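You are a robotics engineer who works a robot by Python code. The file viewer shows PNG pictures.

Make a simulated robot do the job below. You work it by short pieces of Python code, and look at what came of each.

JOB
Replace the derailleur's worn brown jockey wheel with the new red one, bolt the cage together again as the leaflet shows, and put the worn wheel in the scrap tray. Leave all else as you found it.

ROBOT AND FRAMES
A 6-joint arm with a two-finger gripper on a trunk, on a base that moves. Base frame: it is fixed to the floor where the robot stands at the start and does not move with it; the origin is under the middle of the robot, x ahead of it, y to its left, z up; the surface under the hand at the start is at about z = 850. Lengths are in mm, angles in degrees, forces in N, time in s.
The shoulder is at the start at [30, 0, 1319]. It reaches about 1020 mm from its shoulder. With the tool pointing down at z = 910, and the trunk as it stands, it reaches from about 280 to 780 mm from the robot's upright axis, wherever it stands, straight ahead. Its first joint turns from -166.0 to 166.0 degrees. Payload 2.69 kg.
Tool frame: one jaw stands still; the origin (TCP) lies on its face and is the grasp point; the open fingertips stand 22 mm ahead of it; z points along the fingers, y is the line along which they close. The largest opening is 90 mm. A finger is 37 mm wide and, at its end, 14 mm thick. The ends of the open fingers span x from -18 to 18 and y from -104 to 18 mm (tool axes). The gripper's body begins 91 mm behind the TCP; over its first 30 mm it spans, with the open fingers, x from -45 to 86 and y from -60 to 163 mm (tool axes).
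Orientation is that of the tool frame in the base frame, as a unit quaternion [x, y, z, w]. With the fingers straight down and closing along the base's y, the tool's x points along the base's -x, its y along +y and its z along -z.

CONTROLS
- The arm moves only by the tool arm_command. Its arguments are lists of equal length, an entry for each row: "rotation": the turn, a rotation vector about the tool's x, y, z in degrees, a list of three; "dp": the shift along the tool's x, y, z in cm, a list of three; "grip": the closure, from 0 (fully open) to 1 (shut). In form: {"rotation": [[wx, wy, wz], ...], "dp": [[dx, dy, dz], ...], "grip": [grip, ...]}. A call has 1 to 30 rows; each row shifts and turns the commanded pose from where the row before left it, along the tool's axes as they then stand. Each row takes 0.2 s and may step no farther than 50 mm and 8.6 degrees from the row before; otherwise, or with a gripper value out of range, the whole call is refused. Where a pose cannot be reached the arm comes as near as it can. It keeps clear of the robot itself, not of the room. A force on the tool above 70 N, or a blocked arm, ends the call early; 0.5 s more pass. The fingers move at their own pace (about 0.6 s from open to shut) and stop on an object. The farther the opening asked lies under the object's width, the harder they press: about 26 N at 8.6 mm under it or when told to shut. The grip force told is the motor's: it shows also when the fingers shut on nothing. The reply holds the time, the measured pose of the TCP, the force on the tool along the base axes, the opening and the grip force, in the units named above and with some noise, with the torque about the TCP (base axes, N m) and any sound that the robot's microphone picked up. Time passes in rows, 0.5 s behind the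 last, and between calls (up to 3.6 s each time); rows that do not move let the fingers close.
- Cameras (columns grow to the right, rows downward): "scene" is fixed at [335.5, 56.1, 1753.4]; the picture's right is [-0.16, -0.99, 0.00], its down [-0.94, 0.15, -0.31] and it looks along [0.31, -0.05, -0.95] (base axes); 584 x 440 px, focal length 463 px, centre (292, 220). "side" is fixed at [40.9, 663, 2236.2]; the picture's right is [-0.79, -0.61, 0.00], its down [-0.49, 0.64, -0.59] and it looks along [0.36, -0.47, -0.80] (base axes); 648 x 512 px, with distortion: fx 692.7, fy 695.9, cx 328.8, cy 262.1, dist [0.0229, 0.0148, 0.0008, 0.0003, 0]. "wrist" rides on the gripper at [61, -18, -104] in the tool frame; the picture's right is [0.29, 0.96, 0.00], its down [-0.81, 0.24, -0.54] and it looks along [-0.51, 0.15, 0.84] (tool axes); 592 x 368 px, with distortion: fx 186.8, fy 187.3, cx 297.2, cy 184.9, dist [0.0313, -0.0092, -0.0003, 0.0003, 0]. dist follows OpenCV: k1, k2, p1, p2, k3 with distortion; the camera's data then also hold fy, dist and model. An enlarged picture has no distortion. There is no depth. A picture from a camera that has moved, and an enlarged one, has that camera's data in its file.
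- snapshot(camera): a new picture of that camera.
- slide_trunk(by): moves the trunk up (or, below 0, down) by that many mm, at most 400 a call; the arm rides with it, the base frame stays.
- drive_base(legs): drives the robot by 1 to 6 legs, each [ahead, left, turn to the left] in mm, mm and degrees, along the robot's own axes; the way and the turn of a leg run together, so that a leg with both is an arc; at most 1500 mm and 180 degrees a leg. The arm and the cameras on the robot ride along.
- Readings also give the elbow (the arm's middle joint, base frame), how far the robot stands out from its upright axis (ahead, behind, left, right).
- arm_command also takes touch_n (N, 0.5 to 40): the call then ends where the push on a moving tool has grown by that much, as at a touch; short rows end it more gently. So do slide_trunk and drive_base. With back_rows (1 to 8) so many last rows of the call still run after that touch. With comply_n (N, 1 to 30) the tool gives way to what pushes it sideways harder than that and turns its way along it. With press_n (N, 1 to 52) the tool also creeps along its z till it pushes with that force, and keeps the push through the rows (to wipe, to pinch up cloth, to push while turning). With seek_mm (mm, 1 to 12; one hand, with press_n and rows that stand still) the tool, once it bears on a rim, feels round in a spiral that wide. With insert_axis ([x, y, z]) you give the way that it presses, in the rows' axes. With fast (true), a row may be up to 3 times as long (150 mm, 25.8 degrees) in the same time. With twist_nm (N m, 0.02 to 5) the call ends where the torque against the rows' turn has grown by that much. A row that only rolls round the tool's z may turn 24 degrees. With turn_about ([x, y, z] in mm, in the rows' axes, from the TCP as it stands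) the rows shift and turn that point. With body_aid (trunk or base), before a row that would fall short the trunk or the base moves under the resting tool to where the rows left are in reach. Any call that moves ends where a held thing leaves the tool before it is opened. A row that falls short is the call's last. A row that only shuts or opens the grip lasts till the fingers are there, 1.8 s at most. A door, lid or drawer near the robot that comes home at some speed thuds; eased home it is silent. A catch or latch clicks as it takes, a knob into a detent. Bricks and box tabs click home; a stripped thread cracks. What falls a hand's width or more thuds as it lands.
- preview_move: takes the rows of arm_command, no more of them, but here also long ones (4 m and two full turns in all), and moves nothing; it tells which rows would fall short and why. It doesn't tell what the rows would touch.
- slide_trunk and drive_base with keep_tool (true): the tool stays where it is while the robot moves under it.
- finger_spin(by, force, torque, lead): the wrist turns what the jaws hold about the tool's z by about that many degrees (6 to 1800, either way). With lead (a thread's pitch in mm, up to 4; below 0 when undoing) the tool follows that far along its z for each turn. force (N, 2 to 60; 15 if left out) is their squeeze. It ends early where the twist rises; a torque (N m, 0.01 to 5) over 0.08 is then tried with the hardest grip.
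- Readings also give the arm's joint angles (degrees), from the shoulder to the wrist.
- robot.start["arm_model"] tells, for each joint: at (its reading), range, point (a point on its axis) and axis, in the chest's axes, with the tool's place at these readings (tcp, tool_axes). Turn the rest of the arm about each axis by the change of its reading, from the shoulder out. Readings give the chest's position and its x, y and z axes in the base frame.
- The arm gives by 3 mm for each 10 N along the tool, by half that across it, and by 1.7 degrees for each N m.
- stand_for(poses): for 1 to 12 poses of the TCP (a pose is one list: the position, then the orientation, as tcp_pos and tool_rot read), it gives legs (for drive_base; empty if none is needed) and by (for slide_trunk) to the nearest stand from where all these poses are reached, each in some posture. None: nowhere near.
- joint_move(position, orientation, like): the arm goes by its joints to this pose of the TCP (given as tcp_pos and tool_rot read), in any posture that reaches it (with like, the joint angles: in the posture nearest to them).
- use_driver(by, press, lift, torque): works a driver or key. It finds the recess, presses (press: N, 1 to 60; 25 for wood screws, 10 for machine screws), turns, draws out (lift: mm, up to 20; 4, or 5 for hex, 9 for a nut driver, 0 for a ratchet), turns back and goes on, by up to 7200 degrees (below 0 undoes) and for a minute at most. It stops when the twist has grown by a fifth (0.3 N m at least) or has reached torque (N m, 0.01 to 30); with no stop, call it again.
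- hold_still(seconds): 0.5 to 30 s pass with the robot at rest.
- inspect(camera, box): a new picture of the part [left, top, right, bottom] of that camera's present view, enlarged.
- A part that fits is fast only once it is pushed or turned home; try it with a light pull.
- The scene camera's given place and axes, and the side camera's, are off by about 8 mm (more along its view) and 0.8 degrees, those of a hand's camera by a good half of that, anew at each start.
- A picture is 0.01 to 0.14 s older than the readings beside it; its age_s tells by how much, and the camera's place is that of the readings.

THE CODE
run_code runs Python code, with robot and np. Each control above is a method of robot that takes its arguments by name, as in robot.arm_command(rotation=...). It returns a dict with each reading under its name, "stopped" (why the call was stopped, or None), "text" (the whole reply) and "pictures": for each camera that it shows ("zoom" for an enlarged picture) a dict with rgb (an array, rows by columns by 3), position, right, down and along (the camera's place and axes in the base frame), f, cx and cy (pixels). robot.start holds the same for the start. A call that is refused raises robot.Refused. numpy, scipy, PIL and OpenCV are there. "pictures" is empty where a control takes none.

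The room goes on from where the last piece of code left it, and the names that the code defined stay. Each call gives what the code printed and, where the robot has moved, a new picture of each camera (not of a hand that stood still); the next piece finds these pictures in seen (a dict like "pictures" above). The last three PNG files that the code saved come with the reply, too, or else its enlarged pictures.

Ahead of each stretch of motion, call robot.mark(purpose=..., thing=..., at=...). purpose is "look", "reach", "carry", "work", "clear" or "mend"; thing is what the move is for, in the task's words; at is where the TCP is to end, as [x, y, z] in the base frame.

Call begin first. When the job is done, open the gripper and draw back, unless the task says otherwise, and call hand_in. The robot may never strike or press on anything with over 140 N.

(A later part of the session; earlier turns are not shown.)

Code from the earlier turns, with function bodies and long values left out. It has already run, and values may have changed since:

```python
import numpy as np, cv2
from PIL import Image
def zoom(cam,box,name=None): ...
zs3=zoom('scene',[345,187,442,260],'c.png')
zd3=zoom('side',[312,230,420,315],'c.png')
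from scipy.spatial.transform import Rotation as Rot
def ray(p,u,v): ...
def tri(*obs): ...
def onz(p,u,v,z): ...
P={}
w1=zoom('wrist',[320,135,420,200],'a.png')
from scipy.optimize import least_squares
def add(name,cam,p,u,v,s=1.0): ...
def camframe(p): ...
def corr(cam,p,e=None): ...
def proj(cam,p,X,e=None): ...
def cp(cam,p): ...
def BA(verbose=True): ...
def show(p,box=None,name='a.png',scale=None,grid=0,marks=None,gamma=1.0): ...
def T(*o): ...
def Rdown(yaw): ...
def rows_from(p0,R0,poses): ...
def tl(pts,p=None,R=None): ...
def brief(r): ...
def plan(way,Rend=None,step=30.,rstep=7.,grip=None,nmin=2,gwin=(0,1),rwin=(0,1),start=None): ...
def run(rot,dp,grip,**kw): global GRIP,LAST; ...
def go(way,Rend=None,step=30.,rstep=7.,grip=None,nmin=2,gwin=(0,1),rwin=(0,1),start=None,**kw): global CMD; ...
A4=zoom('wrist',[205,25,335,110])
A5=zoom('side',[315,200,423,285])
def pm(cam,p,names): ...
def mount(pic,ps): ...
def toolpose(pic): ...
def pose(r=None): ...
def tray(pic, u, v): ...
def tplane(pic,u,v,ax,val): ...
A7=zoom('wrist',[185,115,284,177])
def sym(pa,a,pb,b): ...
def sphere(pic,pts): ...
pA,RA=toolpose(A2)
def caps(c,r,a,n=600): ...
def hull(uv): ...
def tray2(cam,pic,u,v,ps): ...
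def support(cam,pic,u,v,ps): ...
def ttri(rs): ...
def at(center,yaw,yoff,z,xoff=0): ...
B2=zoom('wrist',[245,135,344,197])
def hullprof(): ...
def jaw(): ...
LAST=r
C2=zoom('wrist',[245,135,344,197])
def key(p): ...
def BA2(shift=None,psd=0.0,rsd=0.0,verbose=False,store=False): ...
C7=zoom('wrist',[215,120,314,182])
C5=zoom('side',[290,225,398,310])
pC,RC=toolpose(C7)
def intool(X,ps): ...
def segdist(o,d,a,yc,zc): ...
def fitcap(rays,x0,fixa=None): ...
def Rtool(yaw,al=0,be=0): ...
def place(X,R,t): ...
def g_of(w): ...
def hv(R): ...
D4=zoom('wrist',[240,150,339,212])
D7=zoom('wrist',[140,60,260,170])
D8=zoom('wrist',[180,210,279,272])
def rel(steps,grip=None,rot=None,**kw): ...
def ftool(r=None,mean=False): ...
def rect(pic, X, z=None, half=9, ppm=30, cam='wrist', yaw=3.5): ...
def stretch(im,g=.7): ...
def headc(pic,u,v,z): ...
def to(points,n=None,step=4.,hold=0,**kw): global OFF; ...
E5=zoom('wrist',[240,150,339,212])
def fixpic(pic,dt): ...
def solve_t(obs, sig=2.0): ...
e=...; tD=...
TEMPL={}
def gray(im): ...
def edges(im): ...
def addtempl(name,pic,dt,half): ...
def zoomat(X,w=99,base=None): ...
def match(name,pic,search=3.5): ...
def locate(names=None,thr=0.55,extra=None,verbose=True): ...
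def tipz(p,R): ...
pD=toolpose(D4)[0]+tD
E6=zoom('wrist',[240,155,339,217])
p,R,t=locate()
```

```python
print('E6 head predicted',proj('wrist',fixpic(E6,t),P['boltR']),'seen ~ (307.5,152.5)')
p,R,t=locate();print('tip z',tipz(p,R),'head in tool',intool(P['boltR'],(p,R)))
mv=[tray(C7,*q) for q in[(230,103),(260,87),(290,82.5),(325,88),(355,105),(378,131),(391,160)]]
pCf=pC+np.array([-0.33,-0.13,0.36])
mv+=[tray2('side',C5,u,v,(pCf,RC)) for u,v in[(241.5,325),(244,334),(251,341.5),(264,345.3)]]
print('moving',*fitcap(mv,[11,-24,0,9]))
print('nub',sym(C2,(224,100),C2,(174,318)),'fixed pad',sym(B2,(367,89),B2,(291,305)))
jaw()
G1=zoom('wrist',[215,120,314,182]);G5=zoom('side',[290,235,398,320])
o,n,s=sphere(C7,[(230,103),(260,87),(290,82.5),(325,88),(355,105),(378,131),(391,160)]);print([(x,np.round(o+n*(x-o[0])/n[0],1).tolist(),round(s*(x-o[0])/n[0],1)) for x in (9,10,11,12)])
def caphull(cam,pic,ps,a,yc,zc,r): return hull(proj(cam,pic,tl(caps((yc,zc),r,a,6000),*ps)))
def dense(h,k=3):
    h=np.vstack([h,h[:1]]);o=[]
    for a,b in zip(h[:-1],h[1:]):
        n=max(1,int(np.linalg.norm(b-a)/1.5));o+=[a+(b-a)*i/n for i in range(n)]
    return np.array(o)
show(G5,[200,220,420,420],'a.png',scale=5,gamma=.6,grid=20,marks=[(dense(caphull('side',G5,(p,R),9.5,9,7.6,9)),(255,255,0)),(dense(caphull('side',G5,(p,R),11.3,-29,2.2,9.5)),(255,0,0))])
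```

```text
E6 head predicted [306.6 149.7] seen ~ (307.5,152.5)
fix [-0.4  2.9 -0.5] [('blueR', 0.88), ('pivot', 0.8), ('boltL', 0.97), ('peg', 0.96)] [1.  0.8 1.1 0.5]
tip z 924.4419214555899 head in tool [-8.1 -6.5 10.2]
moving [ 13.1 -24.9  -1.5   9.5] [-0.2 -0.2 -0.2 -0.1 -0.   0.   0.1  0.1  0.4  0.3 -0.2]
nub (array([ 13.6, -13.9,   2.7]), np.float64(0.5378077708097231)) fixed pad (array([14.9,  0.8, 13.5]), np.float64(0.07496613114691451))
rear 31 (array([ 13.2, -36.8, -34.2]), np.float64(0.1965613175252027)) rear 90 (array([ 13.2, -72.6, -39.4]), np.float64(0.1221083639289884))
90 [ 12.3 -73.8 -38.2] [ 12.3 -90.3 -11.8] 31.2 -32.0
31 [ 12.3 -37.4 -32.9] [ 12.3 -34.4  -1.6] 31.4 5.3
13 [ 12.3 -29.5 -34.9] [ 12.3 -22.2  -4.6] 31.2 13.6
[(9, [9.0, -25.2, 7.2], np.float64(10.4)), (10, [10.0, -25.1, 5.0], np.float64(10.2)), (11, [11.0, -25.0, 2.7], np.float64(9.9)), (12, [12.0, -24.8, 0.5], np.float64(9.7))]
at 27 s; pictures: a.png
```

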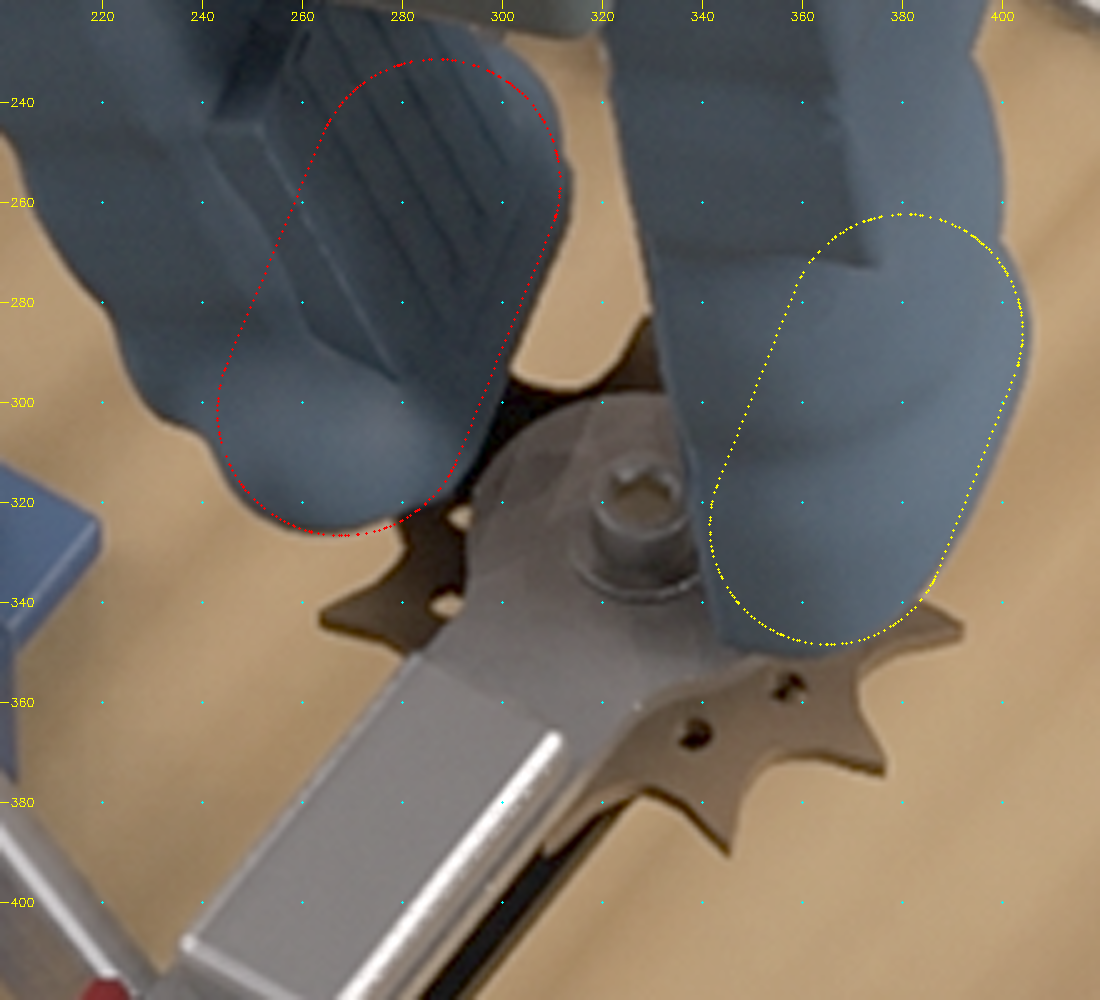

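```python
def here():
    p,R,t=locate(verbose=False);return p,R
R2=Rtool(95,23)
HT=np.array([-7.5,-4.9,5.6])
tgt=place(P['boltR']+[0,0,8.5],R2,HT)
robot.mark(purpose='mend',thing='bolt on the worn jockey wheel',at=[float(v) for v in place(P['boltR'],R2,HT)])
st=here()
r=go([st[0]+[-0.5,0,6],tgt],R2,grip=g_of(6.5),step=4,rstep=4,nmin=6,rwin=(0.2,1),gwin=(0.25,0.8),start=st)
r=rel([[0,0,0]]*2)
p,R,t=locate();print('head in tool',intool(P['boltR'],(p,R)),'err',p-tgt,np.degrees((R2.inv()*R).as_rotvec()))
H1=zoom('wrist',[240,135,339,197]);H5=zoom('side',[290,235,398,320])
show(H1,None,'a.png',scale=2,gamma=.6,grid=20,marks=[(proj('wrist',fixpic(H1,t),P['boltR']),(255,0,255))])
show(H5,[180,200,420,420],'b.png',scale=4,gamma=.6,grid=20)
```

```text
t 29.7 tcp [559.5, -74.1, 946.0] yaw 94.7 lean [-22.26, -1.79] F [-0.4, -0.4, 0.1] M [-0.01, 0.0, 0.02] w 7.2 gf 0.0 j7 -97.3 stop: None
    ["joints allow a turn about the tool's z of: [270.0, -70.0]"]
t 30.1 tcp [559.5, -74.0, 946.2] yaw 94.7 lean [-22.26, -1.79] F [0.4, -0.5, 0.5] M [0.02, -0.02, 0.02] w 7.2 gf 0.1 j7 -97.3 stop: None
    ['mean force: [0.01, -0.14, 0.04]', "joints allow a turn about the tool's z of: [270.0, -70.0]"]
fix [-2.2  0.8 -0.7] [('blueR', 0.84), ('boltL', 0.87), ('peg', 0.87)] [0.5 1.2 1.2]
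head in tool [-7.7 -9.7 12.9] err [-1.6 -0.3  0. ] [ 0.1 -0.2  0.2]
at 30 s; pictures: scene, wrist, side, a.png, b.png
```

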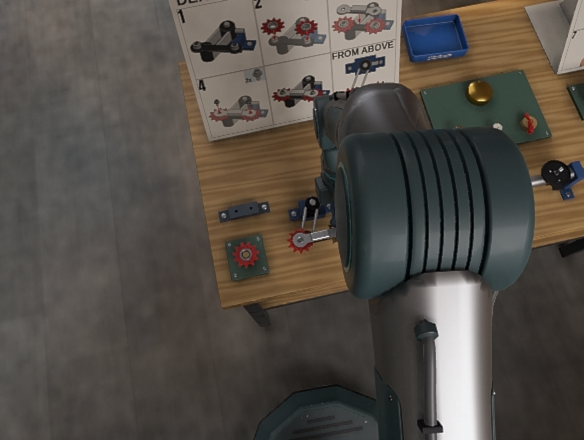

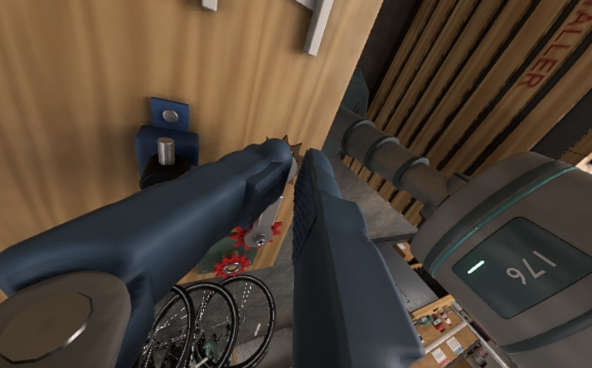

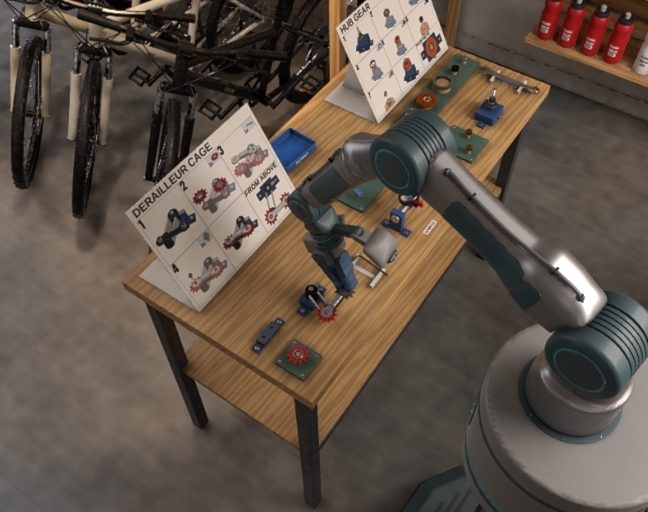

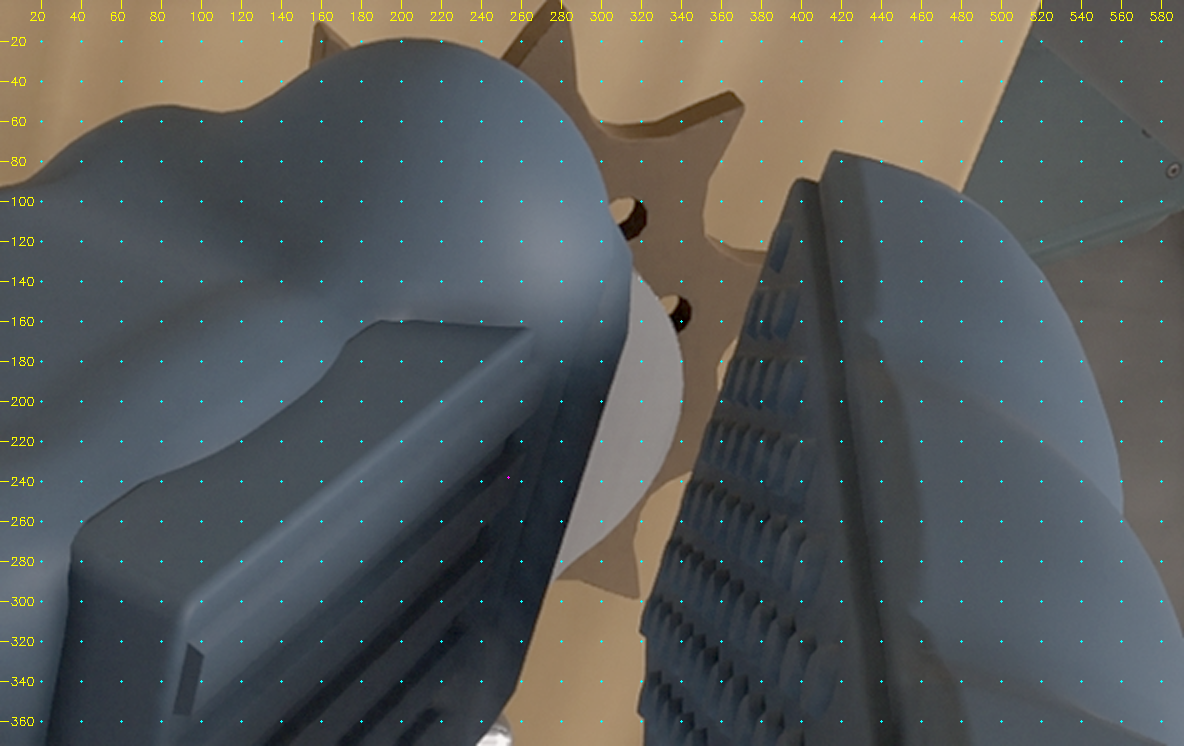

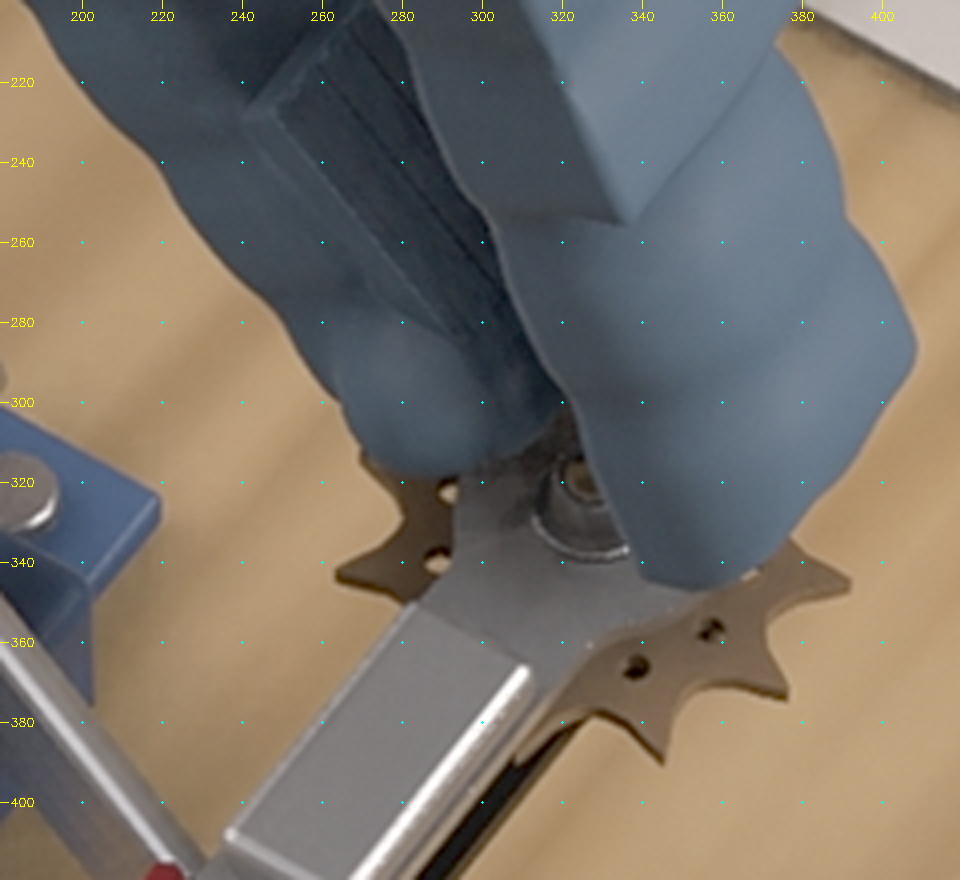

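```python
tgt=place(P['boltR']+[0,0,-3.5],R2,HT)
r=go([[tgt[0],tgt[1],p[2]-3],tgt],None,step=1.5,start=(p,R),touch_n=5)
p,R,t=locate();print('head in tool',intool(P['boltR'],(p,R)),'F',ftool())
H1=zoom('wrist',[240,145,339,207]);H5=zoom('side',[290,235,398,320])
show(H1,None,'a.png',scale=2,gamma=.6,grid=20,marks=[(proj('wrist',fixpic(H1,t),P['boltR']),(255,0,255))])
show(H5,[220,240,420,400],'b.png',scale=5,gamma=.6,grid=20)
```

```text
t 32.5 tcp [559.5, -74.9, 939.0] yaw 94.7 lean [-22.26, -1.79] F [-1.2, 0.4, 2.1] M [0.03, 0.0, 0.04] w 7.2 gf 0.1 j7 -97.3 stop: stopped in row 9: the force on the tool changed by as much as was asked; the commanded pose now lies on the row's line, as far along as the tool got
    ["joints allow a turn about the tool's z of: [270.0, -70.0]", "stopped in row 9: the force on the tool changed by as much as was asked; the commanded pose now lies on the row's line, as far along as the tool got"]
fix [-2.7  1.5  0.2] [('blueR', 0.83), ('boltL', 0.83), ('peg', 0.8)] [2.1 1.4 2. ]
head in tool [-7.7 -4.7  6.7] F [-0.5  1.9 -1.5]
at 33 s; pictures: scene, wrist, side, a.png, b.png
```

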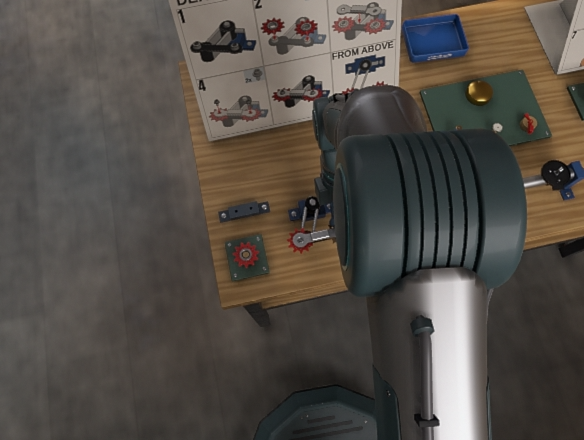

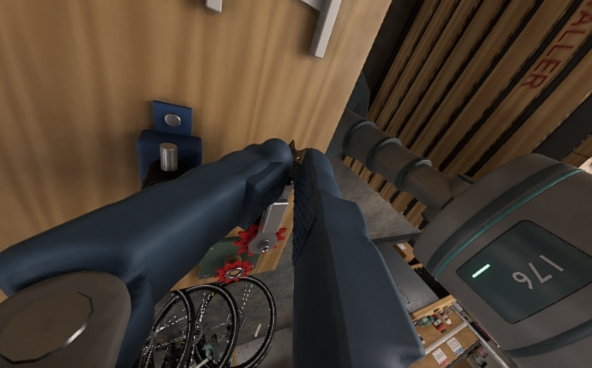

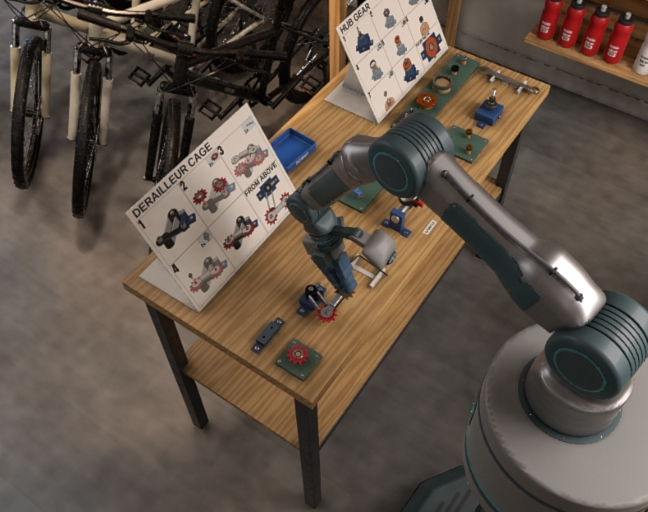

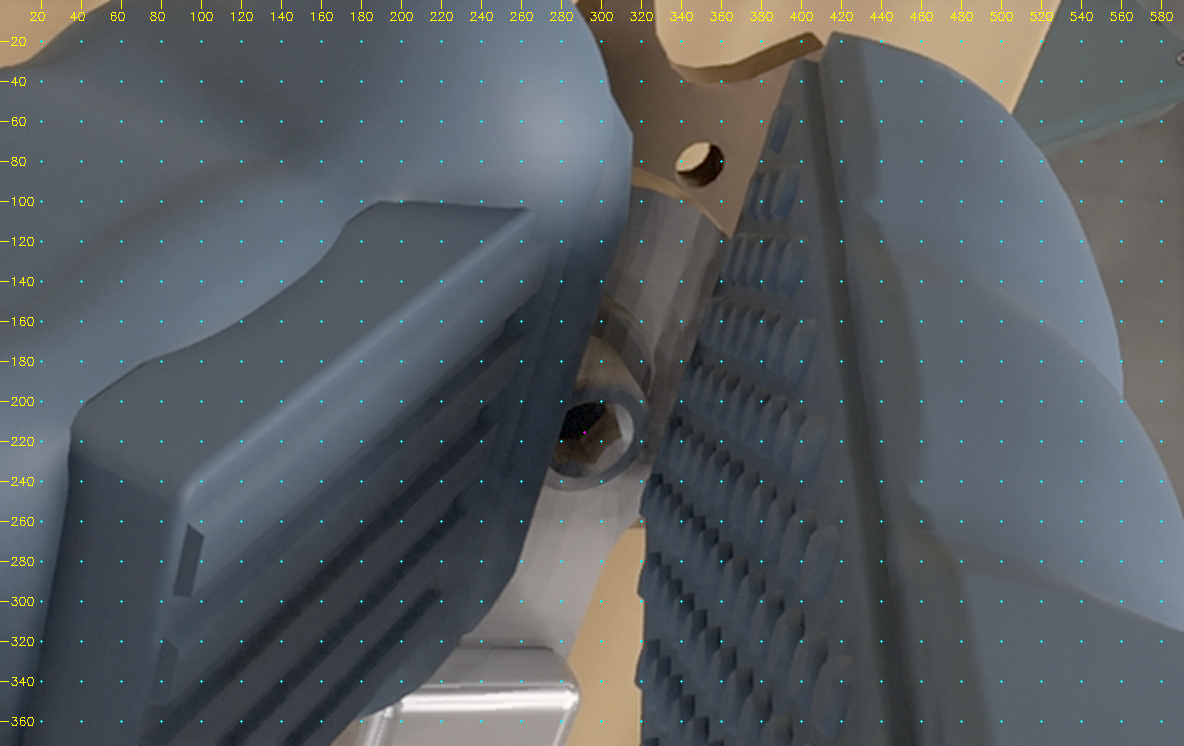

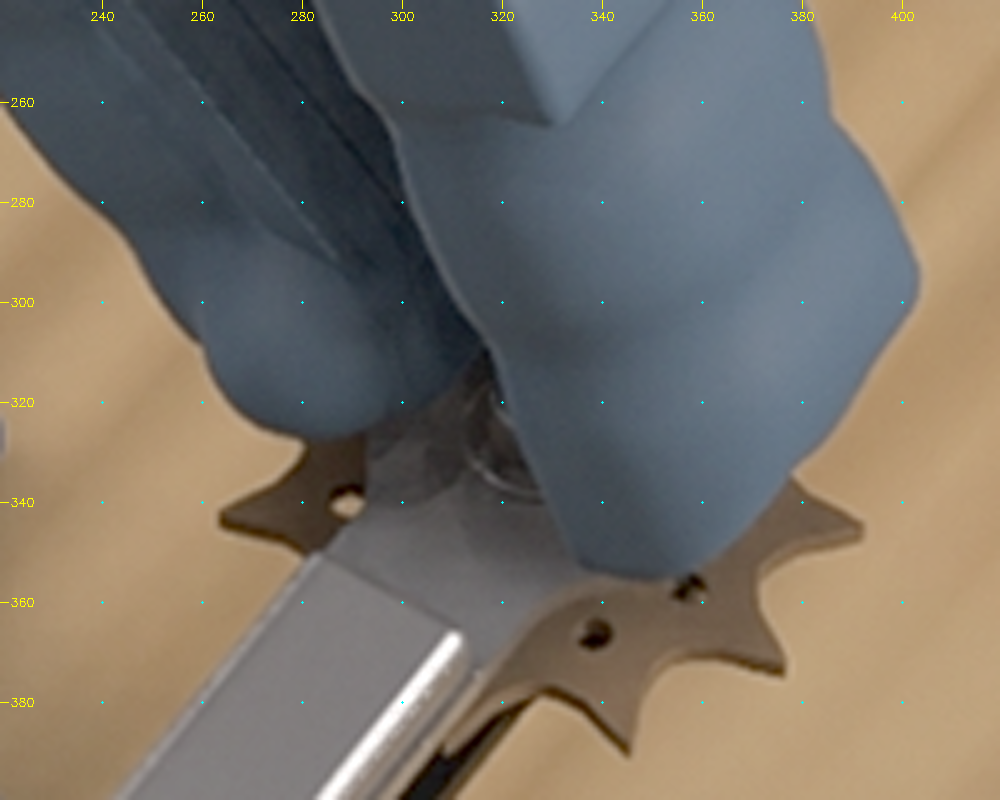

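```python
def wrel(vs,grip=None,**kw):
    R=pose()[1]
    return rel([R.inv().apply(v) for v in vs],grip=grip,**kw)
robot.mark(purpose='work',thing='bolt on the worn jockey wheel',at=[560,-75,938])
r=wrel([[0,0,-1.5],[0,0,-1.5],[0,0,-1],[0,0,0],[0,0,0]])
p,R,t=locate();print('head in tool',intool(P['boltR'],(p,R)),'F',ftool())
r=wrel([[0,0,0]]*5,grip=1.0)
p,R,t=locate();print('head in tool',intool(P['boltR'],(p,R)),'F',ftool())
H1=zoom('wrist',[240,145,339,207]);H5=zoom('side',[290,235,398,320])
show(H1,None,'a.png',scale=2,gamma=.6,grid=20,marks=[(proj('wrist',fixpic(H1,t),P['boltR']),(255,0,255))])
show(H5,[220,240,420,400],'b.png',scale=5,gamma=.6,grid=20)
```

```text
t 33.6 tcp [559.4, -75.0, 938.7] yaw 94.8 lean [-22.49, -1.74] F [-1.7, -0.3, 11.1] M [0.05, 0.16, -0.03] w 7.2 gf 0.0 j7 -97.4 stop: None
    ['mean force: [-2.62, 0.32, 11.34]', "joints allow a turn about the tool's z of: [270.0, -70.0]"]
fix [-1.8  0.8 -0.6] [('blueR', 0.83), ('boltL', 0.84), ('peg', 0.81)] [0.1 1.  1.6]
head in tool [-7.8 -4.9  6.3] F [-0.6  6.8 -9.4]
t 35.0 tcp [559.3, -75.0, 938.8] yaw 94.8 lean [-22.02, -1.72] F [-0.6, -0.2, 10.3] M [0.05, 0.13, 0.02] w 0.0 gf 18.2 j7 -97.4 stop: None
    ['mean force: [-0.99, -0.05, 11.21]', "joints allow a turn about the tool's z of: [270.0, -70.0]"]
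fix [-2.6 -0.1 -0.7] [('blueR', 0.83), ('boltL', 0.83), ('peg', 0.82)] [0.3 1.  1.5]
head in tool [-7.8 -4.9  6.4] F [ -0.1   5.2 -10. ]
at 35 s; pictures: scene, wrist, side, a.png, b.png
```

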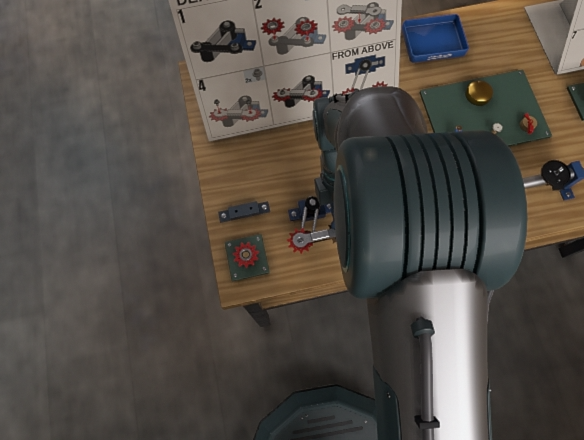

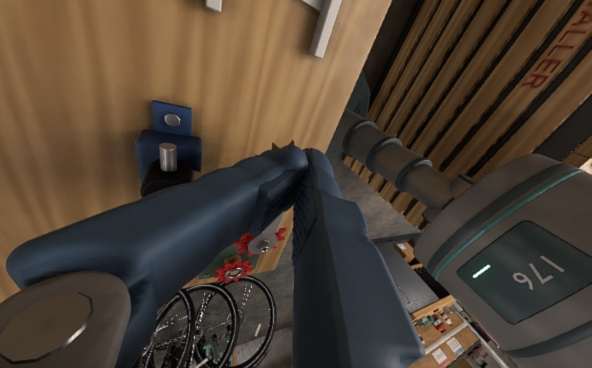

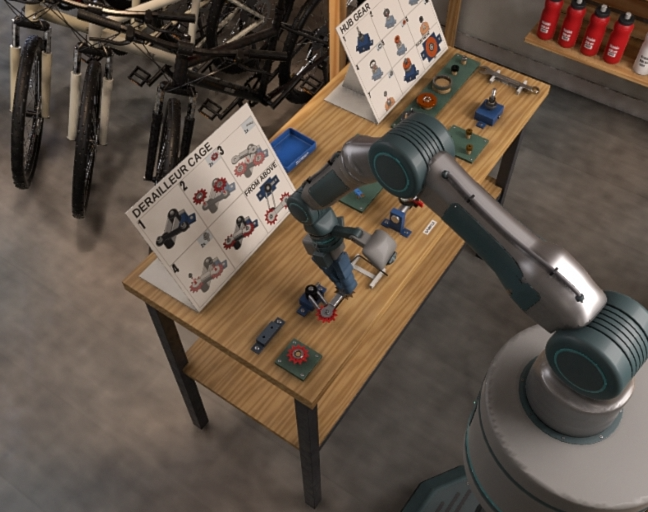

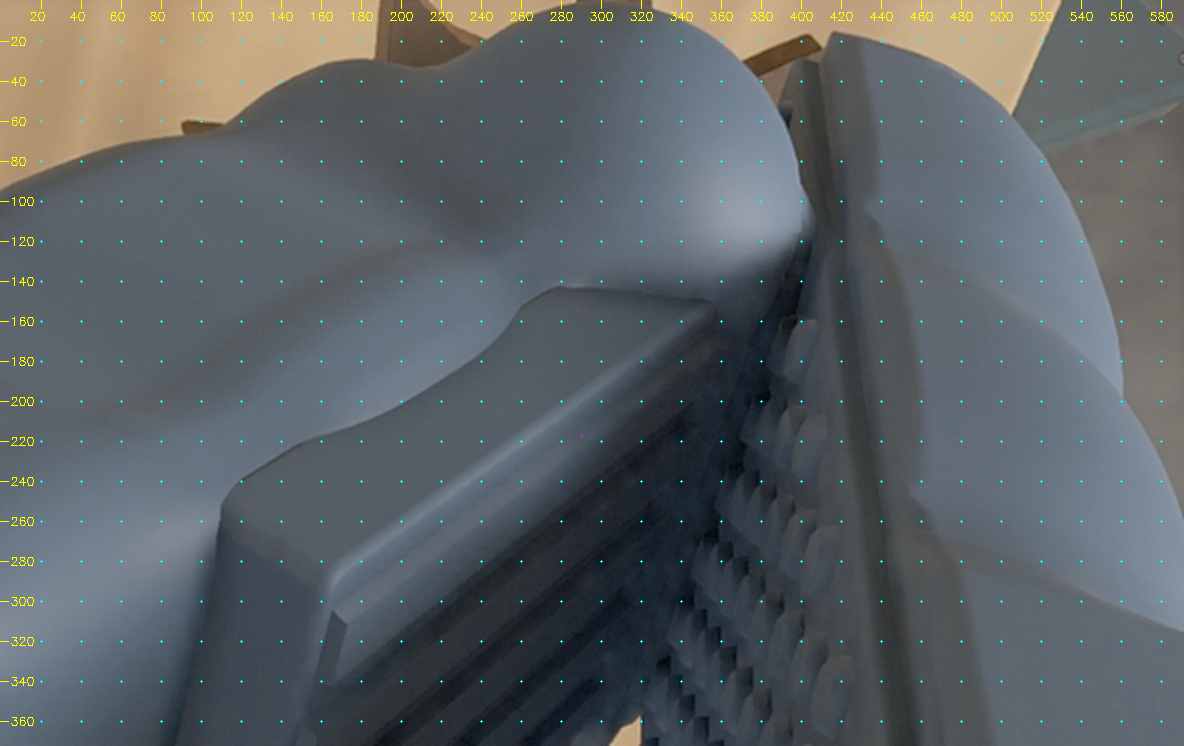

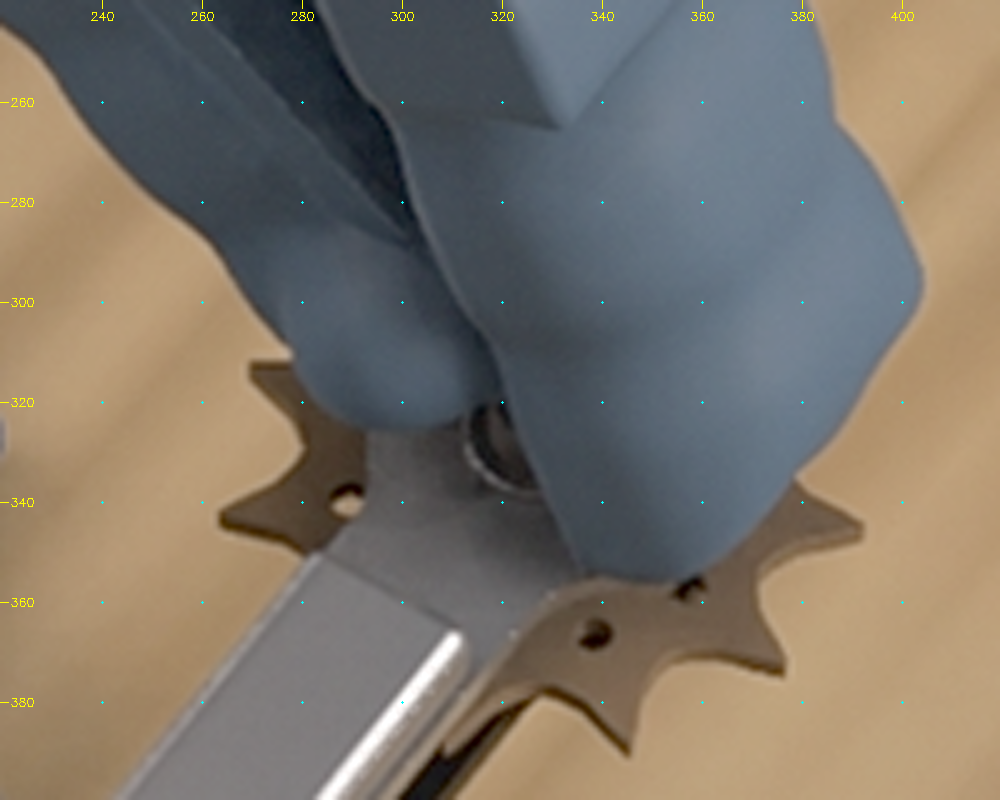

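```python
psH=(p,R)
p72=p+R.apply([-0.1,-0.2,-0.3])
# hinge model: pivot (yp,zp); one angle for each opening
sil={
 13.7:[tray(C7,*q) for q in[(230,103),(260,87),(290,82.5),(325,88),(355,105),(378,131),(391,160)]]+[tray2('side',C5,u,v,(pCf,RC)) for u,v in[(241.5,325),(244,334),(251,341.5),(264,345.3)]],
 7.2:[tray(H1,u,v-60) for u,v in[(150,35),(175,23),(205,18),(240,25),(270,45),(290,70),(301,97)]]+[tray2('side',H5,u,v,(p72,R)) for u,v in[(261,310),(263,317),(270,324),(285,327.5),(300,323)]],
 0:[tray(H1,*q) for q in[(245,21),(275,6),(340,8),(370,28),(390,57),(398,85)]]+[tray2('side',H5,u,v,psH) for u,v in[(278.5,312),(282,319),(290,324),(300,325.5),(311,324)]],
 31.1:[tray(A7,*q) for q in[(230,75),(260,57),(292,51),(330,57),(360,75),(385,101),(397,123)]]+[tray2('side',A5,u,v,(pA+[0.6,0.3,0.5],RA)) for u,v in[(177,265),(181,277),(190,285),(200,287.5)]],
}
for w,rs in sil.items(): print(w,*fitcap(rs,[12,-12-w,-2,9.5]))
print('nub front corner closed',tplane(H1,403,104,0,13.6),' 7.2:',tplane(H1,315,68,0,13.6),tplane(H1,314,103,0,13.6),sym(H1,(315,68),H1,(257,285)))
print('fixed corner -x',[np.round((lambda o,d:o+d*(y-o[1])/d[1])(*tray2('side',H5,335.5,353,psH)),1).tolist() for y in (0,1,2.5)])
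print('fixed corner +x',[np.round((lambda o,d:o+d*(x-o[0])/d[0])(*tray2('side',H5,404,297,psH)),1).tolist() for x in (13,15,17)])
print('fixed back',[support('side',H5,u,v,psH) for u,v in((365,349),(378,335),(395,311))])
def W(pic,dt,u,v): return (cp('wrist',fixpic(pic,np.array(dt))),u,v)
dA=[0.6,0.3,0.5];dS=[0,0,-0.4]
for n,a,b,c in (('rail2 far-right top',(380,289),(428,227),(378,20)),('rail2 near-left top',(196,348),(358,341),(441,303)),('rail1 near-left top',(135,137),(204,257),(178,347)),('rail1 far-right top',(315,79),(275,145),(76,78))):
    print(n,*tri((cp('scene',zs3),*a),(cp('side',zd3),*b),W(A4,dA,*c)))
for n,a,b,c in (('cross near-left',(259,309),(370,296),(399,201)),('cross near-right',(294,303),(384,277),(391,150)),('cross far-left',(209,133),(241,227),(165,243))):
    print(n,*tri((cp('scene',zs3),*a),(cp('side',zd3),*b),W(A4,dA,*c)))
for k in ('keyShortTip','keyMid','keyLongTip','hldR','blueR','g2'): print(k,P[k])
show(zd3,[170,120,480,380],'a.png',scale=3,gamma=.7,grid=20)
show(zs3,[110,60,400,380],'b.png',scale=3,gamma=.7,grid=20)
show(w1,[160,60,450,330],'c.png',scale=3,gamma=.7,grid=20)
```

```text
13.7 [ 13.1 -24.9  -1.5   9.5] [-0.2 -0.2 -0.2 -0.1 -0.   0.   0.1  0.1  0.4  0.3 -0.2]
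7.2 [ 12.9 -18.7  -3.1   9.4] [-0.1 -0.1  0.   0.  -0.1 -0.   0.  -0.1  0.3  0.2 -0.2  0.1]
0 [13.8 -9.  -7.3  9. ] [-0.2 -0.2 -0.1 -0.1 -0.   0.   0.1  0.4  0.1 -0.2  0.2]
31.1 [ 13.4 -42.2   3.3   8.8] [-0.1 -0.3 -0.4 -0.4 -0.4 -0.1  0.2  0.7  0.6  0.4  0. ]
nub front corner closed [13.6  1.2 -2.6]  7.2: [13.6 -7.9  0.2] [13.6 -7.9 -7.8] (array([13.6, -7.5,  0.1]), np.float64(0.503709124155782))
fixed corner -x [[-15.8, 0.0, 15.9], [-16.6, 1.0, 14.8], [-17.9, 2.5, 13.1]]
fixed corner +x [[13.0, 16.4, 9.6], [15.0, 14.1, 12.2], [17.0, 11.8, 14.8]]
fixed back [([0.748, 0.663], 18.6), ([0.749, 0.663], 19.4), ([0.749, 0.663], 19.1)]
rail2 far-right top [ 545.8 -207.4  867.4] [0.5, 0.3, 0.2]
rail2 near-left top [ 536.  -144.2  867. ] [0.3, 0.3, 0.5]
rail1 near-left top [ 610.7 -140.   866.9] [0.2, 0.6, 0.6]
rail1 far-right top [ 620.4 -203.1  868.4] [0.5, 0.2, 0.5]
cross near-left [ 546.3 -168.8  861.7] [0.6, 1.0, 1.7]
cross near-right [ 547.  -180.5  861.1] [0.1, 1.5, 1.5]
cross far-left [ 610.1 -165.9  859.8] [0.4, 0.2, 0.3]
keyShortTip [ 617.7 -166.8  872.2]
keyMid [ 570.1 -196.3  872.9]
keyLongTip [ 523.1 -192.1  871.1]
hldR [652.7  63.6 862.5]
blueR [631.8 -66.6 864.7]
g2 [587.5  86.4 867. ]
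at 35 s; pictures: a.png, b.png, c.png
```

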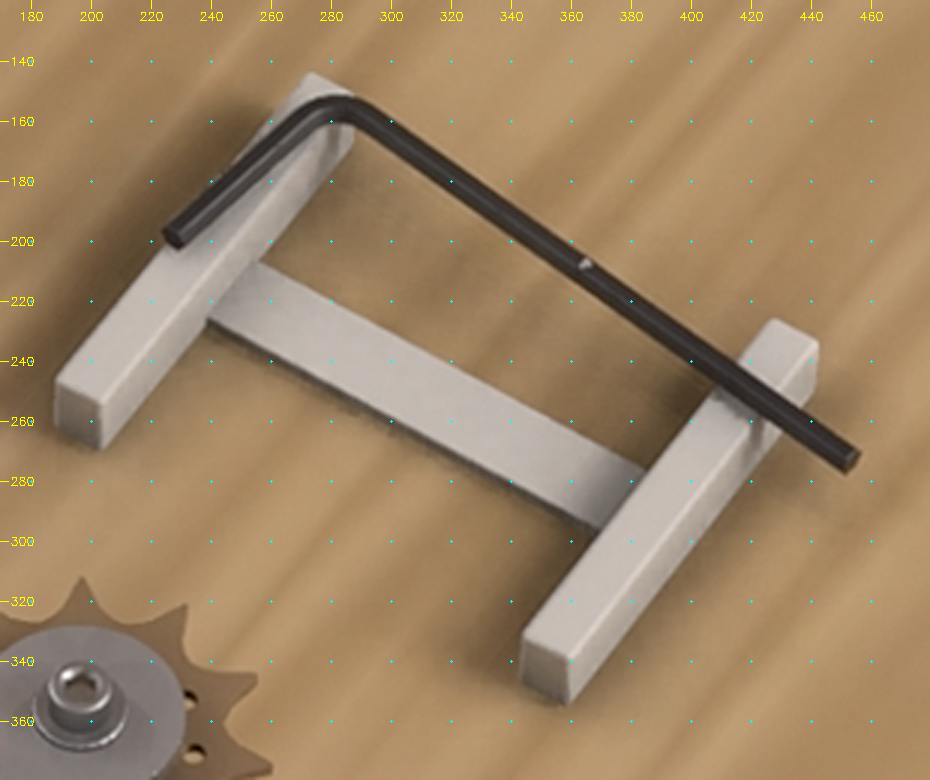

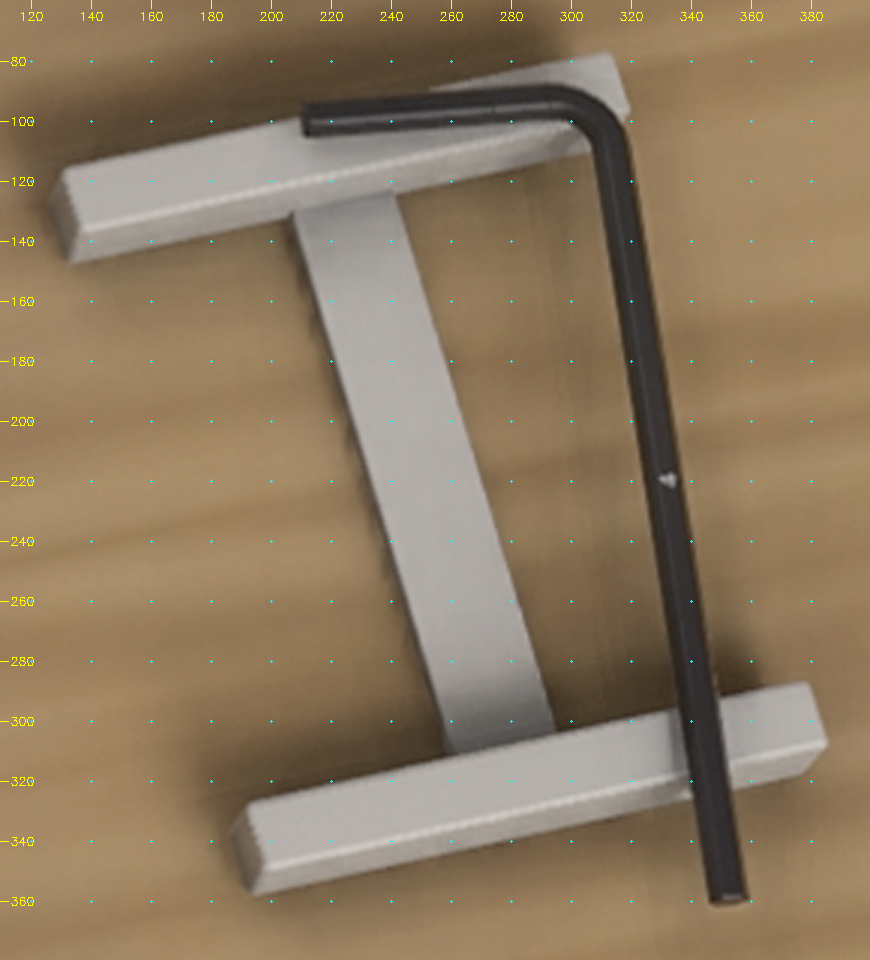

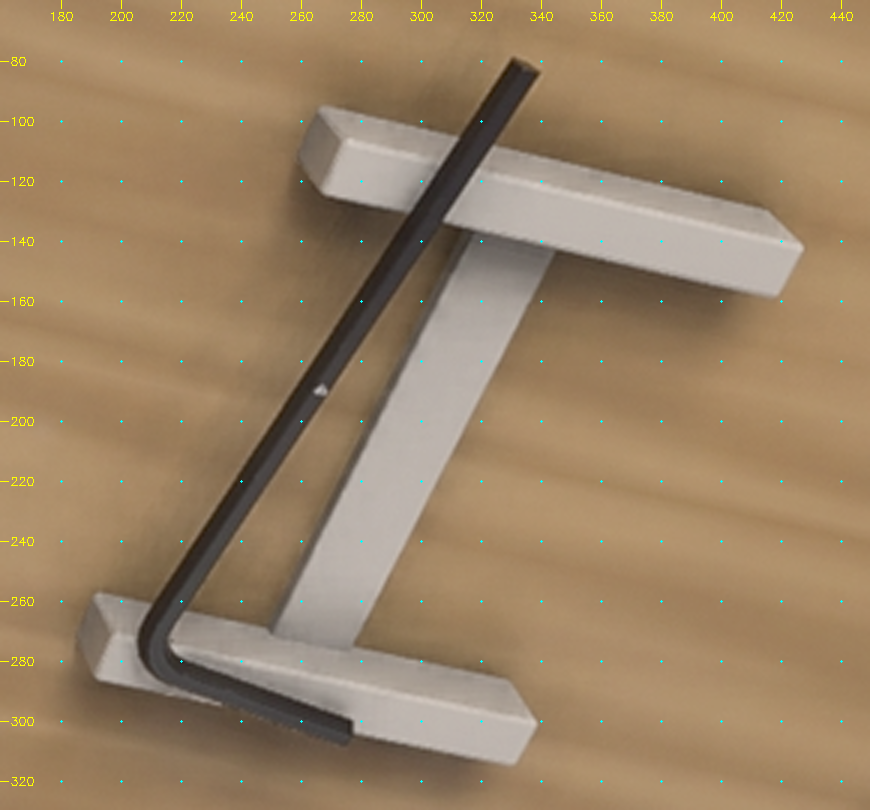

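```python
PIV=np.array([-46.5,-90.])
def jawrot(w):
    # angle of the jaw against its place at 7.2 mm
    c=np.array([-7.7,-3.8])-PIV;L=np.linalg.norm(c)
    return np.arcsin((-w-0.5-PIV[0])/L)-np.arcsin(c[0]/L)
def jawpt(q,w):
    a=jawrot(w);q=np.atleast_2d(q).astype(float);y=q[:,1]-PIV[0];z=q[:,2]-PIV[1]
    return np.column_stack([q[:,0],PIV[0]+y*np.cos(a)+z*np.sin(a),PIV[1]-y*np.sin(a)+z*np.cos(a)])
def boxpts(x,y,z,n=7): return np.array([[a,b,c] for a in np.linspace(*x,n) for b in np.linspace(*y,3) for c in np.linspace(*z,n)])
FIX=np.vstack([boxpts((-15.5,15.5),(-0.3,4),(-50,15.3),15),caps((9,7),9.3,9.5,1500),caps((10,-15),9.5,9.5,500),boxpts((-18.5,18.5),(2,22),(-90,-35))])
MOV=np.vstack([caps((-18.7,-3.1),9.4,13,2500),boxpts((-13.6,13.6),(-10,-7.7),(-7.8,0.2)),caps((-27,-20),8.5,12,400),caps((-33,-35),9.5,12,400),caps((-46.5,-90),24,0,400)])
print([(w,np.round(jawpt([0,-18.7,-3.1],w)[0],1).tolist()) for w in (0,4,13.7,31.1,46)])
def down(al,be): return Rtool(0,al,be).inv().apply([0,0,-1.])
for be in (0,15,25,35,45,55,65):
    out=[]
    for al in range(0,36,2):
        n=down(al,be);sf=(FIX@n).max();sm=(jawpt(MOV,4)@n).max();sm9=(jawpt(MOV,8)@n).max();s=max(sf,sm)
        g=np.array([[x,-2.3,z] for x in np.linspace(-13.6,13.6,28) for z in np.linspace(-8.9,-0.9,9)])
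        margin=(g@n).max()-(s-12)
        out.append((round(margin,1),al,round(sf,1),round(sm,1),round(sm9,1)))
    print(be,np.round(down(0,be),2).tolist(),[tuple(float(v) for v in o) for o in sorted(out)[::-1][:3]])
```

```text
[(0, [0.0, -11.4, -5.8]), (4, [0.0, -15.5, -4.2]), (13.7, [0.0, -25.2, -1.3]), (31.1, [0.0, -42.4, 1.1]), (46, [0.0, -56.8, 0.7])]
0 [0.0, 0.0, 1.0] [(-1.1, 30.0, 13.4, 13.5, 16.7), (-1.4, 28.0, 13.6, 12.9, 16.0), (-1.6, 32.0, 13.1, 14.0, 17.3)]
15 [-0.26, 0.0, 0.97] [(-1.1, 30.0, 16.4, 16.5, 19.7), (-1.3, 28.0, 16.7, 16.0, 19.1), (-1.5, 32.0, 16.1, 17.0, 20.3)]
25 [-0.42, 0.0, 0.91] [(-0.7, 28.0, 18.2, 18.1, 21.1), (-1.0, 26.0, 18.5, 17.7, 20.5), (-1.2, 30.0, 17.8, 18.6, 21.7)]
35 [-0.57, 0.0, 0.82] [(-0.3, 24.0, 19.7, 19.4, 22.0), (-0.4, 26.0, 19.4, 19.8, 22.6), (-0.6, 22.0, 20.0, 18.9, 21.5)]
45 [-0.71, 0.0, 0.71] [(0.7, 20.0, 20.6, 20.5, 22.8), (0.4, 18.0, 20.8, 20.1, 22.2), (0.2, 22.0, 20.3, 21.0, 23.4)]
55 [-0.82, 0.0, 0.57] [(1.8, 12.0, 21.1, 20.7, 22.3), (1.7, 14.0, 20.9, 21.1, 22.9), (1.7, 10.0, 21.2, 20.2, 21.6)]
65 [-0.91, 0.0, 0.42] [(3.6, 4.0, 20.5, 20.5, 21.3), (3.5, 2.0, 20.5, 19.9, 20.7), (3.2, 6.0, 20.4, 20.9, 21.9)]
at 35 s; pictures: none, as the robot has not moved
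```

```python
AM=robot.start['arm_model'];JI=[0,1,3,4,5,6]
Q0=np.array(AM['at'])[JI];JP=np.array(AM['point'])[JI];JA=np.array(AM['axis'])[JI];JA/=np.linalg.norm(JA,axis=1)[:,None];JR=np.array(AM['range'])[JI]
def fk(q,chest,pts=False):
    R=Rot.identity();t=np.zeros(3);out=[]
    for i in range(6):
        out.append(R.apply(JP[i])+t+chest)
        Ri=Rot.from_rotvec(JA[i]*np.radians(q[i]-Q0[i]));t=t+R.apply(JP[i]-Ri.apply(JP[i]));R=R*Ri
    p=R.apply(AM['tcp'])+t+chest;Rt=R*Rot.from_matrix(np.array(AM['tool_axes']).T)
    return (p,Rt,out) if pts else (p,Rt)
def ik(p,R,chest,q0):
    def f(q):
        a,B=fk(q,chest);return np.r_[a-p,np.degrees((B.inv()*R).as_rotvec())*4]
    s=least_squares(f,np.clip(q0,JR[:,0]+.1,JR[:,1]-.1),bounds=(JR[:,0],JR[:,1]));return s.x,float(np.linalg.norm(s.fun))
def qnow(): return np.array(LAST['joint angles'])[JI]
print(fk(qnow(),np.array(LAST['chest position']))[0],LAST['tcp_pos'])
S0=robot.start['pictures']
for uv in((222,307),(400,275.5),(560,246),(179,62)): print('bench edge',onz(cp('scene',S0['scene']),*uv,858))
print('leg foot',onz(cp('scene',S0['scene']),262,326,0),onz(cp('side',S0['side']),312,505,0))
kd=P['keyLongTip']-P['keyMid'];KYAW=np.degrees(np.arctan2(-kd[1],-kd[0]));print('key yaw',KYAW)
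KP=np.array([572,-196.5,870.3])
Rk=Rtool(KYAW,6,62);print('down',down(6,62),'z',Rk.apply([0,0,1]),'x',Rk.apply([1,0,0]))
pk=place(KP,Rk,[-10.5,-2.3,-3])
for base in ([0,0],[100,-40],[150,-40],[150,-100],[170,-60]):
  for dz in (0,100,-100):
    ch=np.array([base[0]+6,base[1],1318.6+dz])
    q,e=ik(pk,Rk,ch,[15,70,60,0,90,0]);q2,e2=ik(np.array([560,-66,1015.]),Rdown(0),ch,[5,40,100,0,40,0]);q3,e3=ik(np.array([651,91,955.]),Rdown(0),ch,[-10,40,100,0,40,0])
    print(base,dz,'pick',q,round(e,1),'drive',q2,round(e2,1),'hold',round(e3,1))
```

```text
[558.  -73.2 942.6] [559.3, -75.0, 938.8]
bench edge [467.9 173.3 858. ]
bench edge [ 470.6 -175.2  858. ]
bench edge [ 475.5 -500.8  858. ]
bench edge [1031.6  203.5  858. ]
leg foot [501.6 149.    0. ] [516.4 146.8   0. ]
key yaw -5.0832231710106015
down [-0.9 -0.1  0.5] z [-0.9  0.1 -0.5] x [-0.5 -0.1  0.9]
[0, 0] 0 pick [ 16.8 105.5  13.7  -9.1 115.  -15.8] 44.4 drive [  7.4  47.3 105.4   0.2  27.6  -7.6] 0.0 hold 0.0
[0, 0] 100 pick [ 16.7 112.   11.6  -8.7 105.1 -14.9] 74.9 drive [  7.4  59.5 101.    0.3  19.6  -7.7] 0.0 hold 0.0
[0, 0] -100 pick [ 16.9  91.5  29.9  -9.  115.  -15.5] 28.0 drive [  7.4  36.3 106.    0.2  37.9  -7.5] 0.0 hold 0.0
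[100, -40] 0 pick [ 16.3  93.4  48.2  -7.2 100.5 -11.9] 0.0 drive [  3.8  40.3 124.6   0.4  15.3  -4.2] 0.0 hold 0.0
[100, -40] 100 pick [ 16.2 117.2  11.6  -7.6 111.9 -13.6] 7.3 drive [  3.8  54.8 119.9   1.1   5.5  -4.9] 0.0 hold 0.0
[100, -40] -100 pick [ 16.3  78.9  63.2  -7.2  99.9 -11.8] 0.0 drive [  3.8  26.8 125.2   0.2  28.2  -4. ] 0.0 hold 0.0
[150, -40] 0 pick [ 17.6  87.3  64.6  -8.2  90.2 -11.2] 0.0 drive [  4.3  37.9 133.    0.7   9.3  -5. ] 0.0 hold 0.0
[150, -40] 100 pick [ 17.6 104.1  43.4  -8.2  94.5 -11.9] 0.0 drive [  4.3  53.7 128.   -3.8  -1.6  -0.6] 0.0 hold 0.0
[150, -40] -100 pick [ 17.6  73.9  76.8  -8.2  91.4 -11.4] 0.0 drive [  4.4  22.6 133.7   0.3  23.9  -4.6] 0.0 hold 0.0
[150, -100] 0 pick [12.1 85.9 68.9 -3.4 87.6 -8.5] 0.0 drive [ -4.8  37.9 133.    0.8   9.3   4. ] 0.0 hold 0.0
[150, -100] 100 pick [ 12.1 101.9  49.6  -3.4  90.9  -8.7] 0.0 drive [ -4.8  53.7 128.   -4.7  -1.6   9.5] 0.0 hold 0.0
[150, -100] -100 pick [12.1 72.5 80.6 -3.4 89.2 -8.6] 0.0 drive [ -4.7  22.6 133.7   0.3  23.9   4.4] 0.0 hold 0.0
[170, -60] 0 pick [ 16.3  85.1  71.4  -7.1  85.7 -10.1] 0.0 drive [  1.4  37.  136.5   1.    6.7  -2.3] 0.0 hold 0.0
[170, -60] 100 pick [ 16.3 100.7  52.9  -7.1  88.5 -10.4] 0.0 drive [  1.3  53.6 131.3  -1.4  -4.7   0. ] 0.0 hold 0.0
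[170, -60] -100 pick [ 16.3  71.8  82.9  -7.1  87.5 -10.3] 0.0 drive [  1.4  20.8 137.2   0.3  22.1  -1.7] 0.0 hold 0.0
at 35 s; pictures: none, as the robot has not moved
```

```python
st=here()
hover=pk+np.array([0,0,110.])
pre=hover-np.array([110,-40,-100.])
robot.mark(purpose='reach',thing='hex key',at=[float(v) for v in pk])
way=[st[0]+[0,0,35],[520,-110,1040],pre]
rot,dp,g,last=plan(way,Rk,step=28,rstep=8,grip=g_of(16),gwin=(0.0,0.3),rwin=(0.12,1),start=st)
print(len(rot),robot.preview_move(rotation=rot[:30],dp=dp[:30],grip=g[:30])['text'])
r=run(rot,dp,g)
r=robot.drive_base(legs=[[110,-40,0]]);LAST=r;brief(r);print(r['robot x, y, heading'])
r=robot.slide_trunk(by=-100);LAST=r;brief(r);print(r['chest position'],r['joint angles'])
```

```text
19 every row is in reach
t 39.2 tcp [456.2, -155.8, 1083.6] yaw -5.1 lean [-50.28, 7.21] F [-0.4, -0.2, 0.4] M [0.04, -0.01, -0.01] w 16.0 gf 0.0 j7 -12.1 stop: None
    ["joints allow a turn about the tool's z of: [180.0, -160.0]"]
t 40.8 tcp [568.3, -196.4, 1082.7] yaw -4.9 lean [-50.25, 7.1] F [-0.3, 0.1, 0.6] M [-0.01, -0.05, 0.01] w 16.0 gf 0.1 j7 -12.2 stop: None
[111.3, -41.3, 0.2]
t 42.6 tcp [566.5, -195.8, 983.7] yaw -5.0 lean [-50.29, 7.15] F [-0.6, -0.5, -0.6] M [-0.01, 0.01, -0.02] w 16.0 gf 0.0 j7 -12.2 stop: None
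[115.5, -41.4, 1219.9] [16.3, 64.9, 0.0, 74.6, -7.5, 102.2, -12.2]
at 43 s; pictures: scene, wrist, side, 171_zoom.png, 172_zoom.png, 173_zoom.png
```

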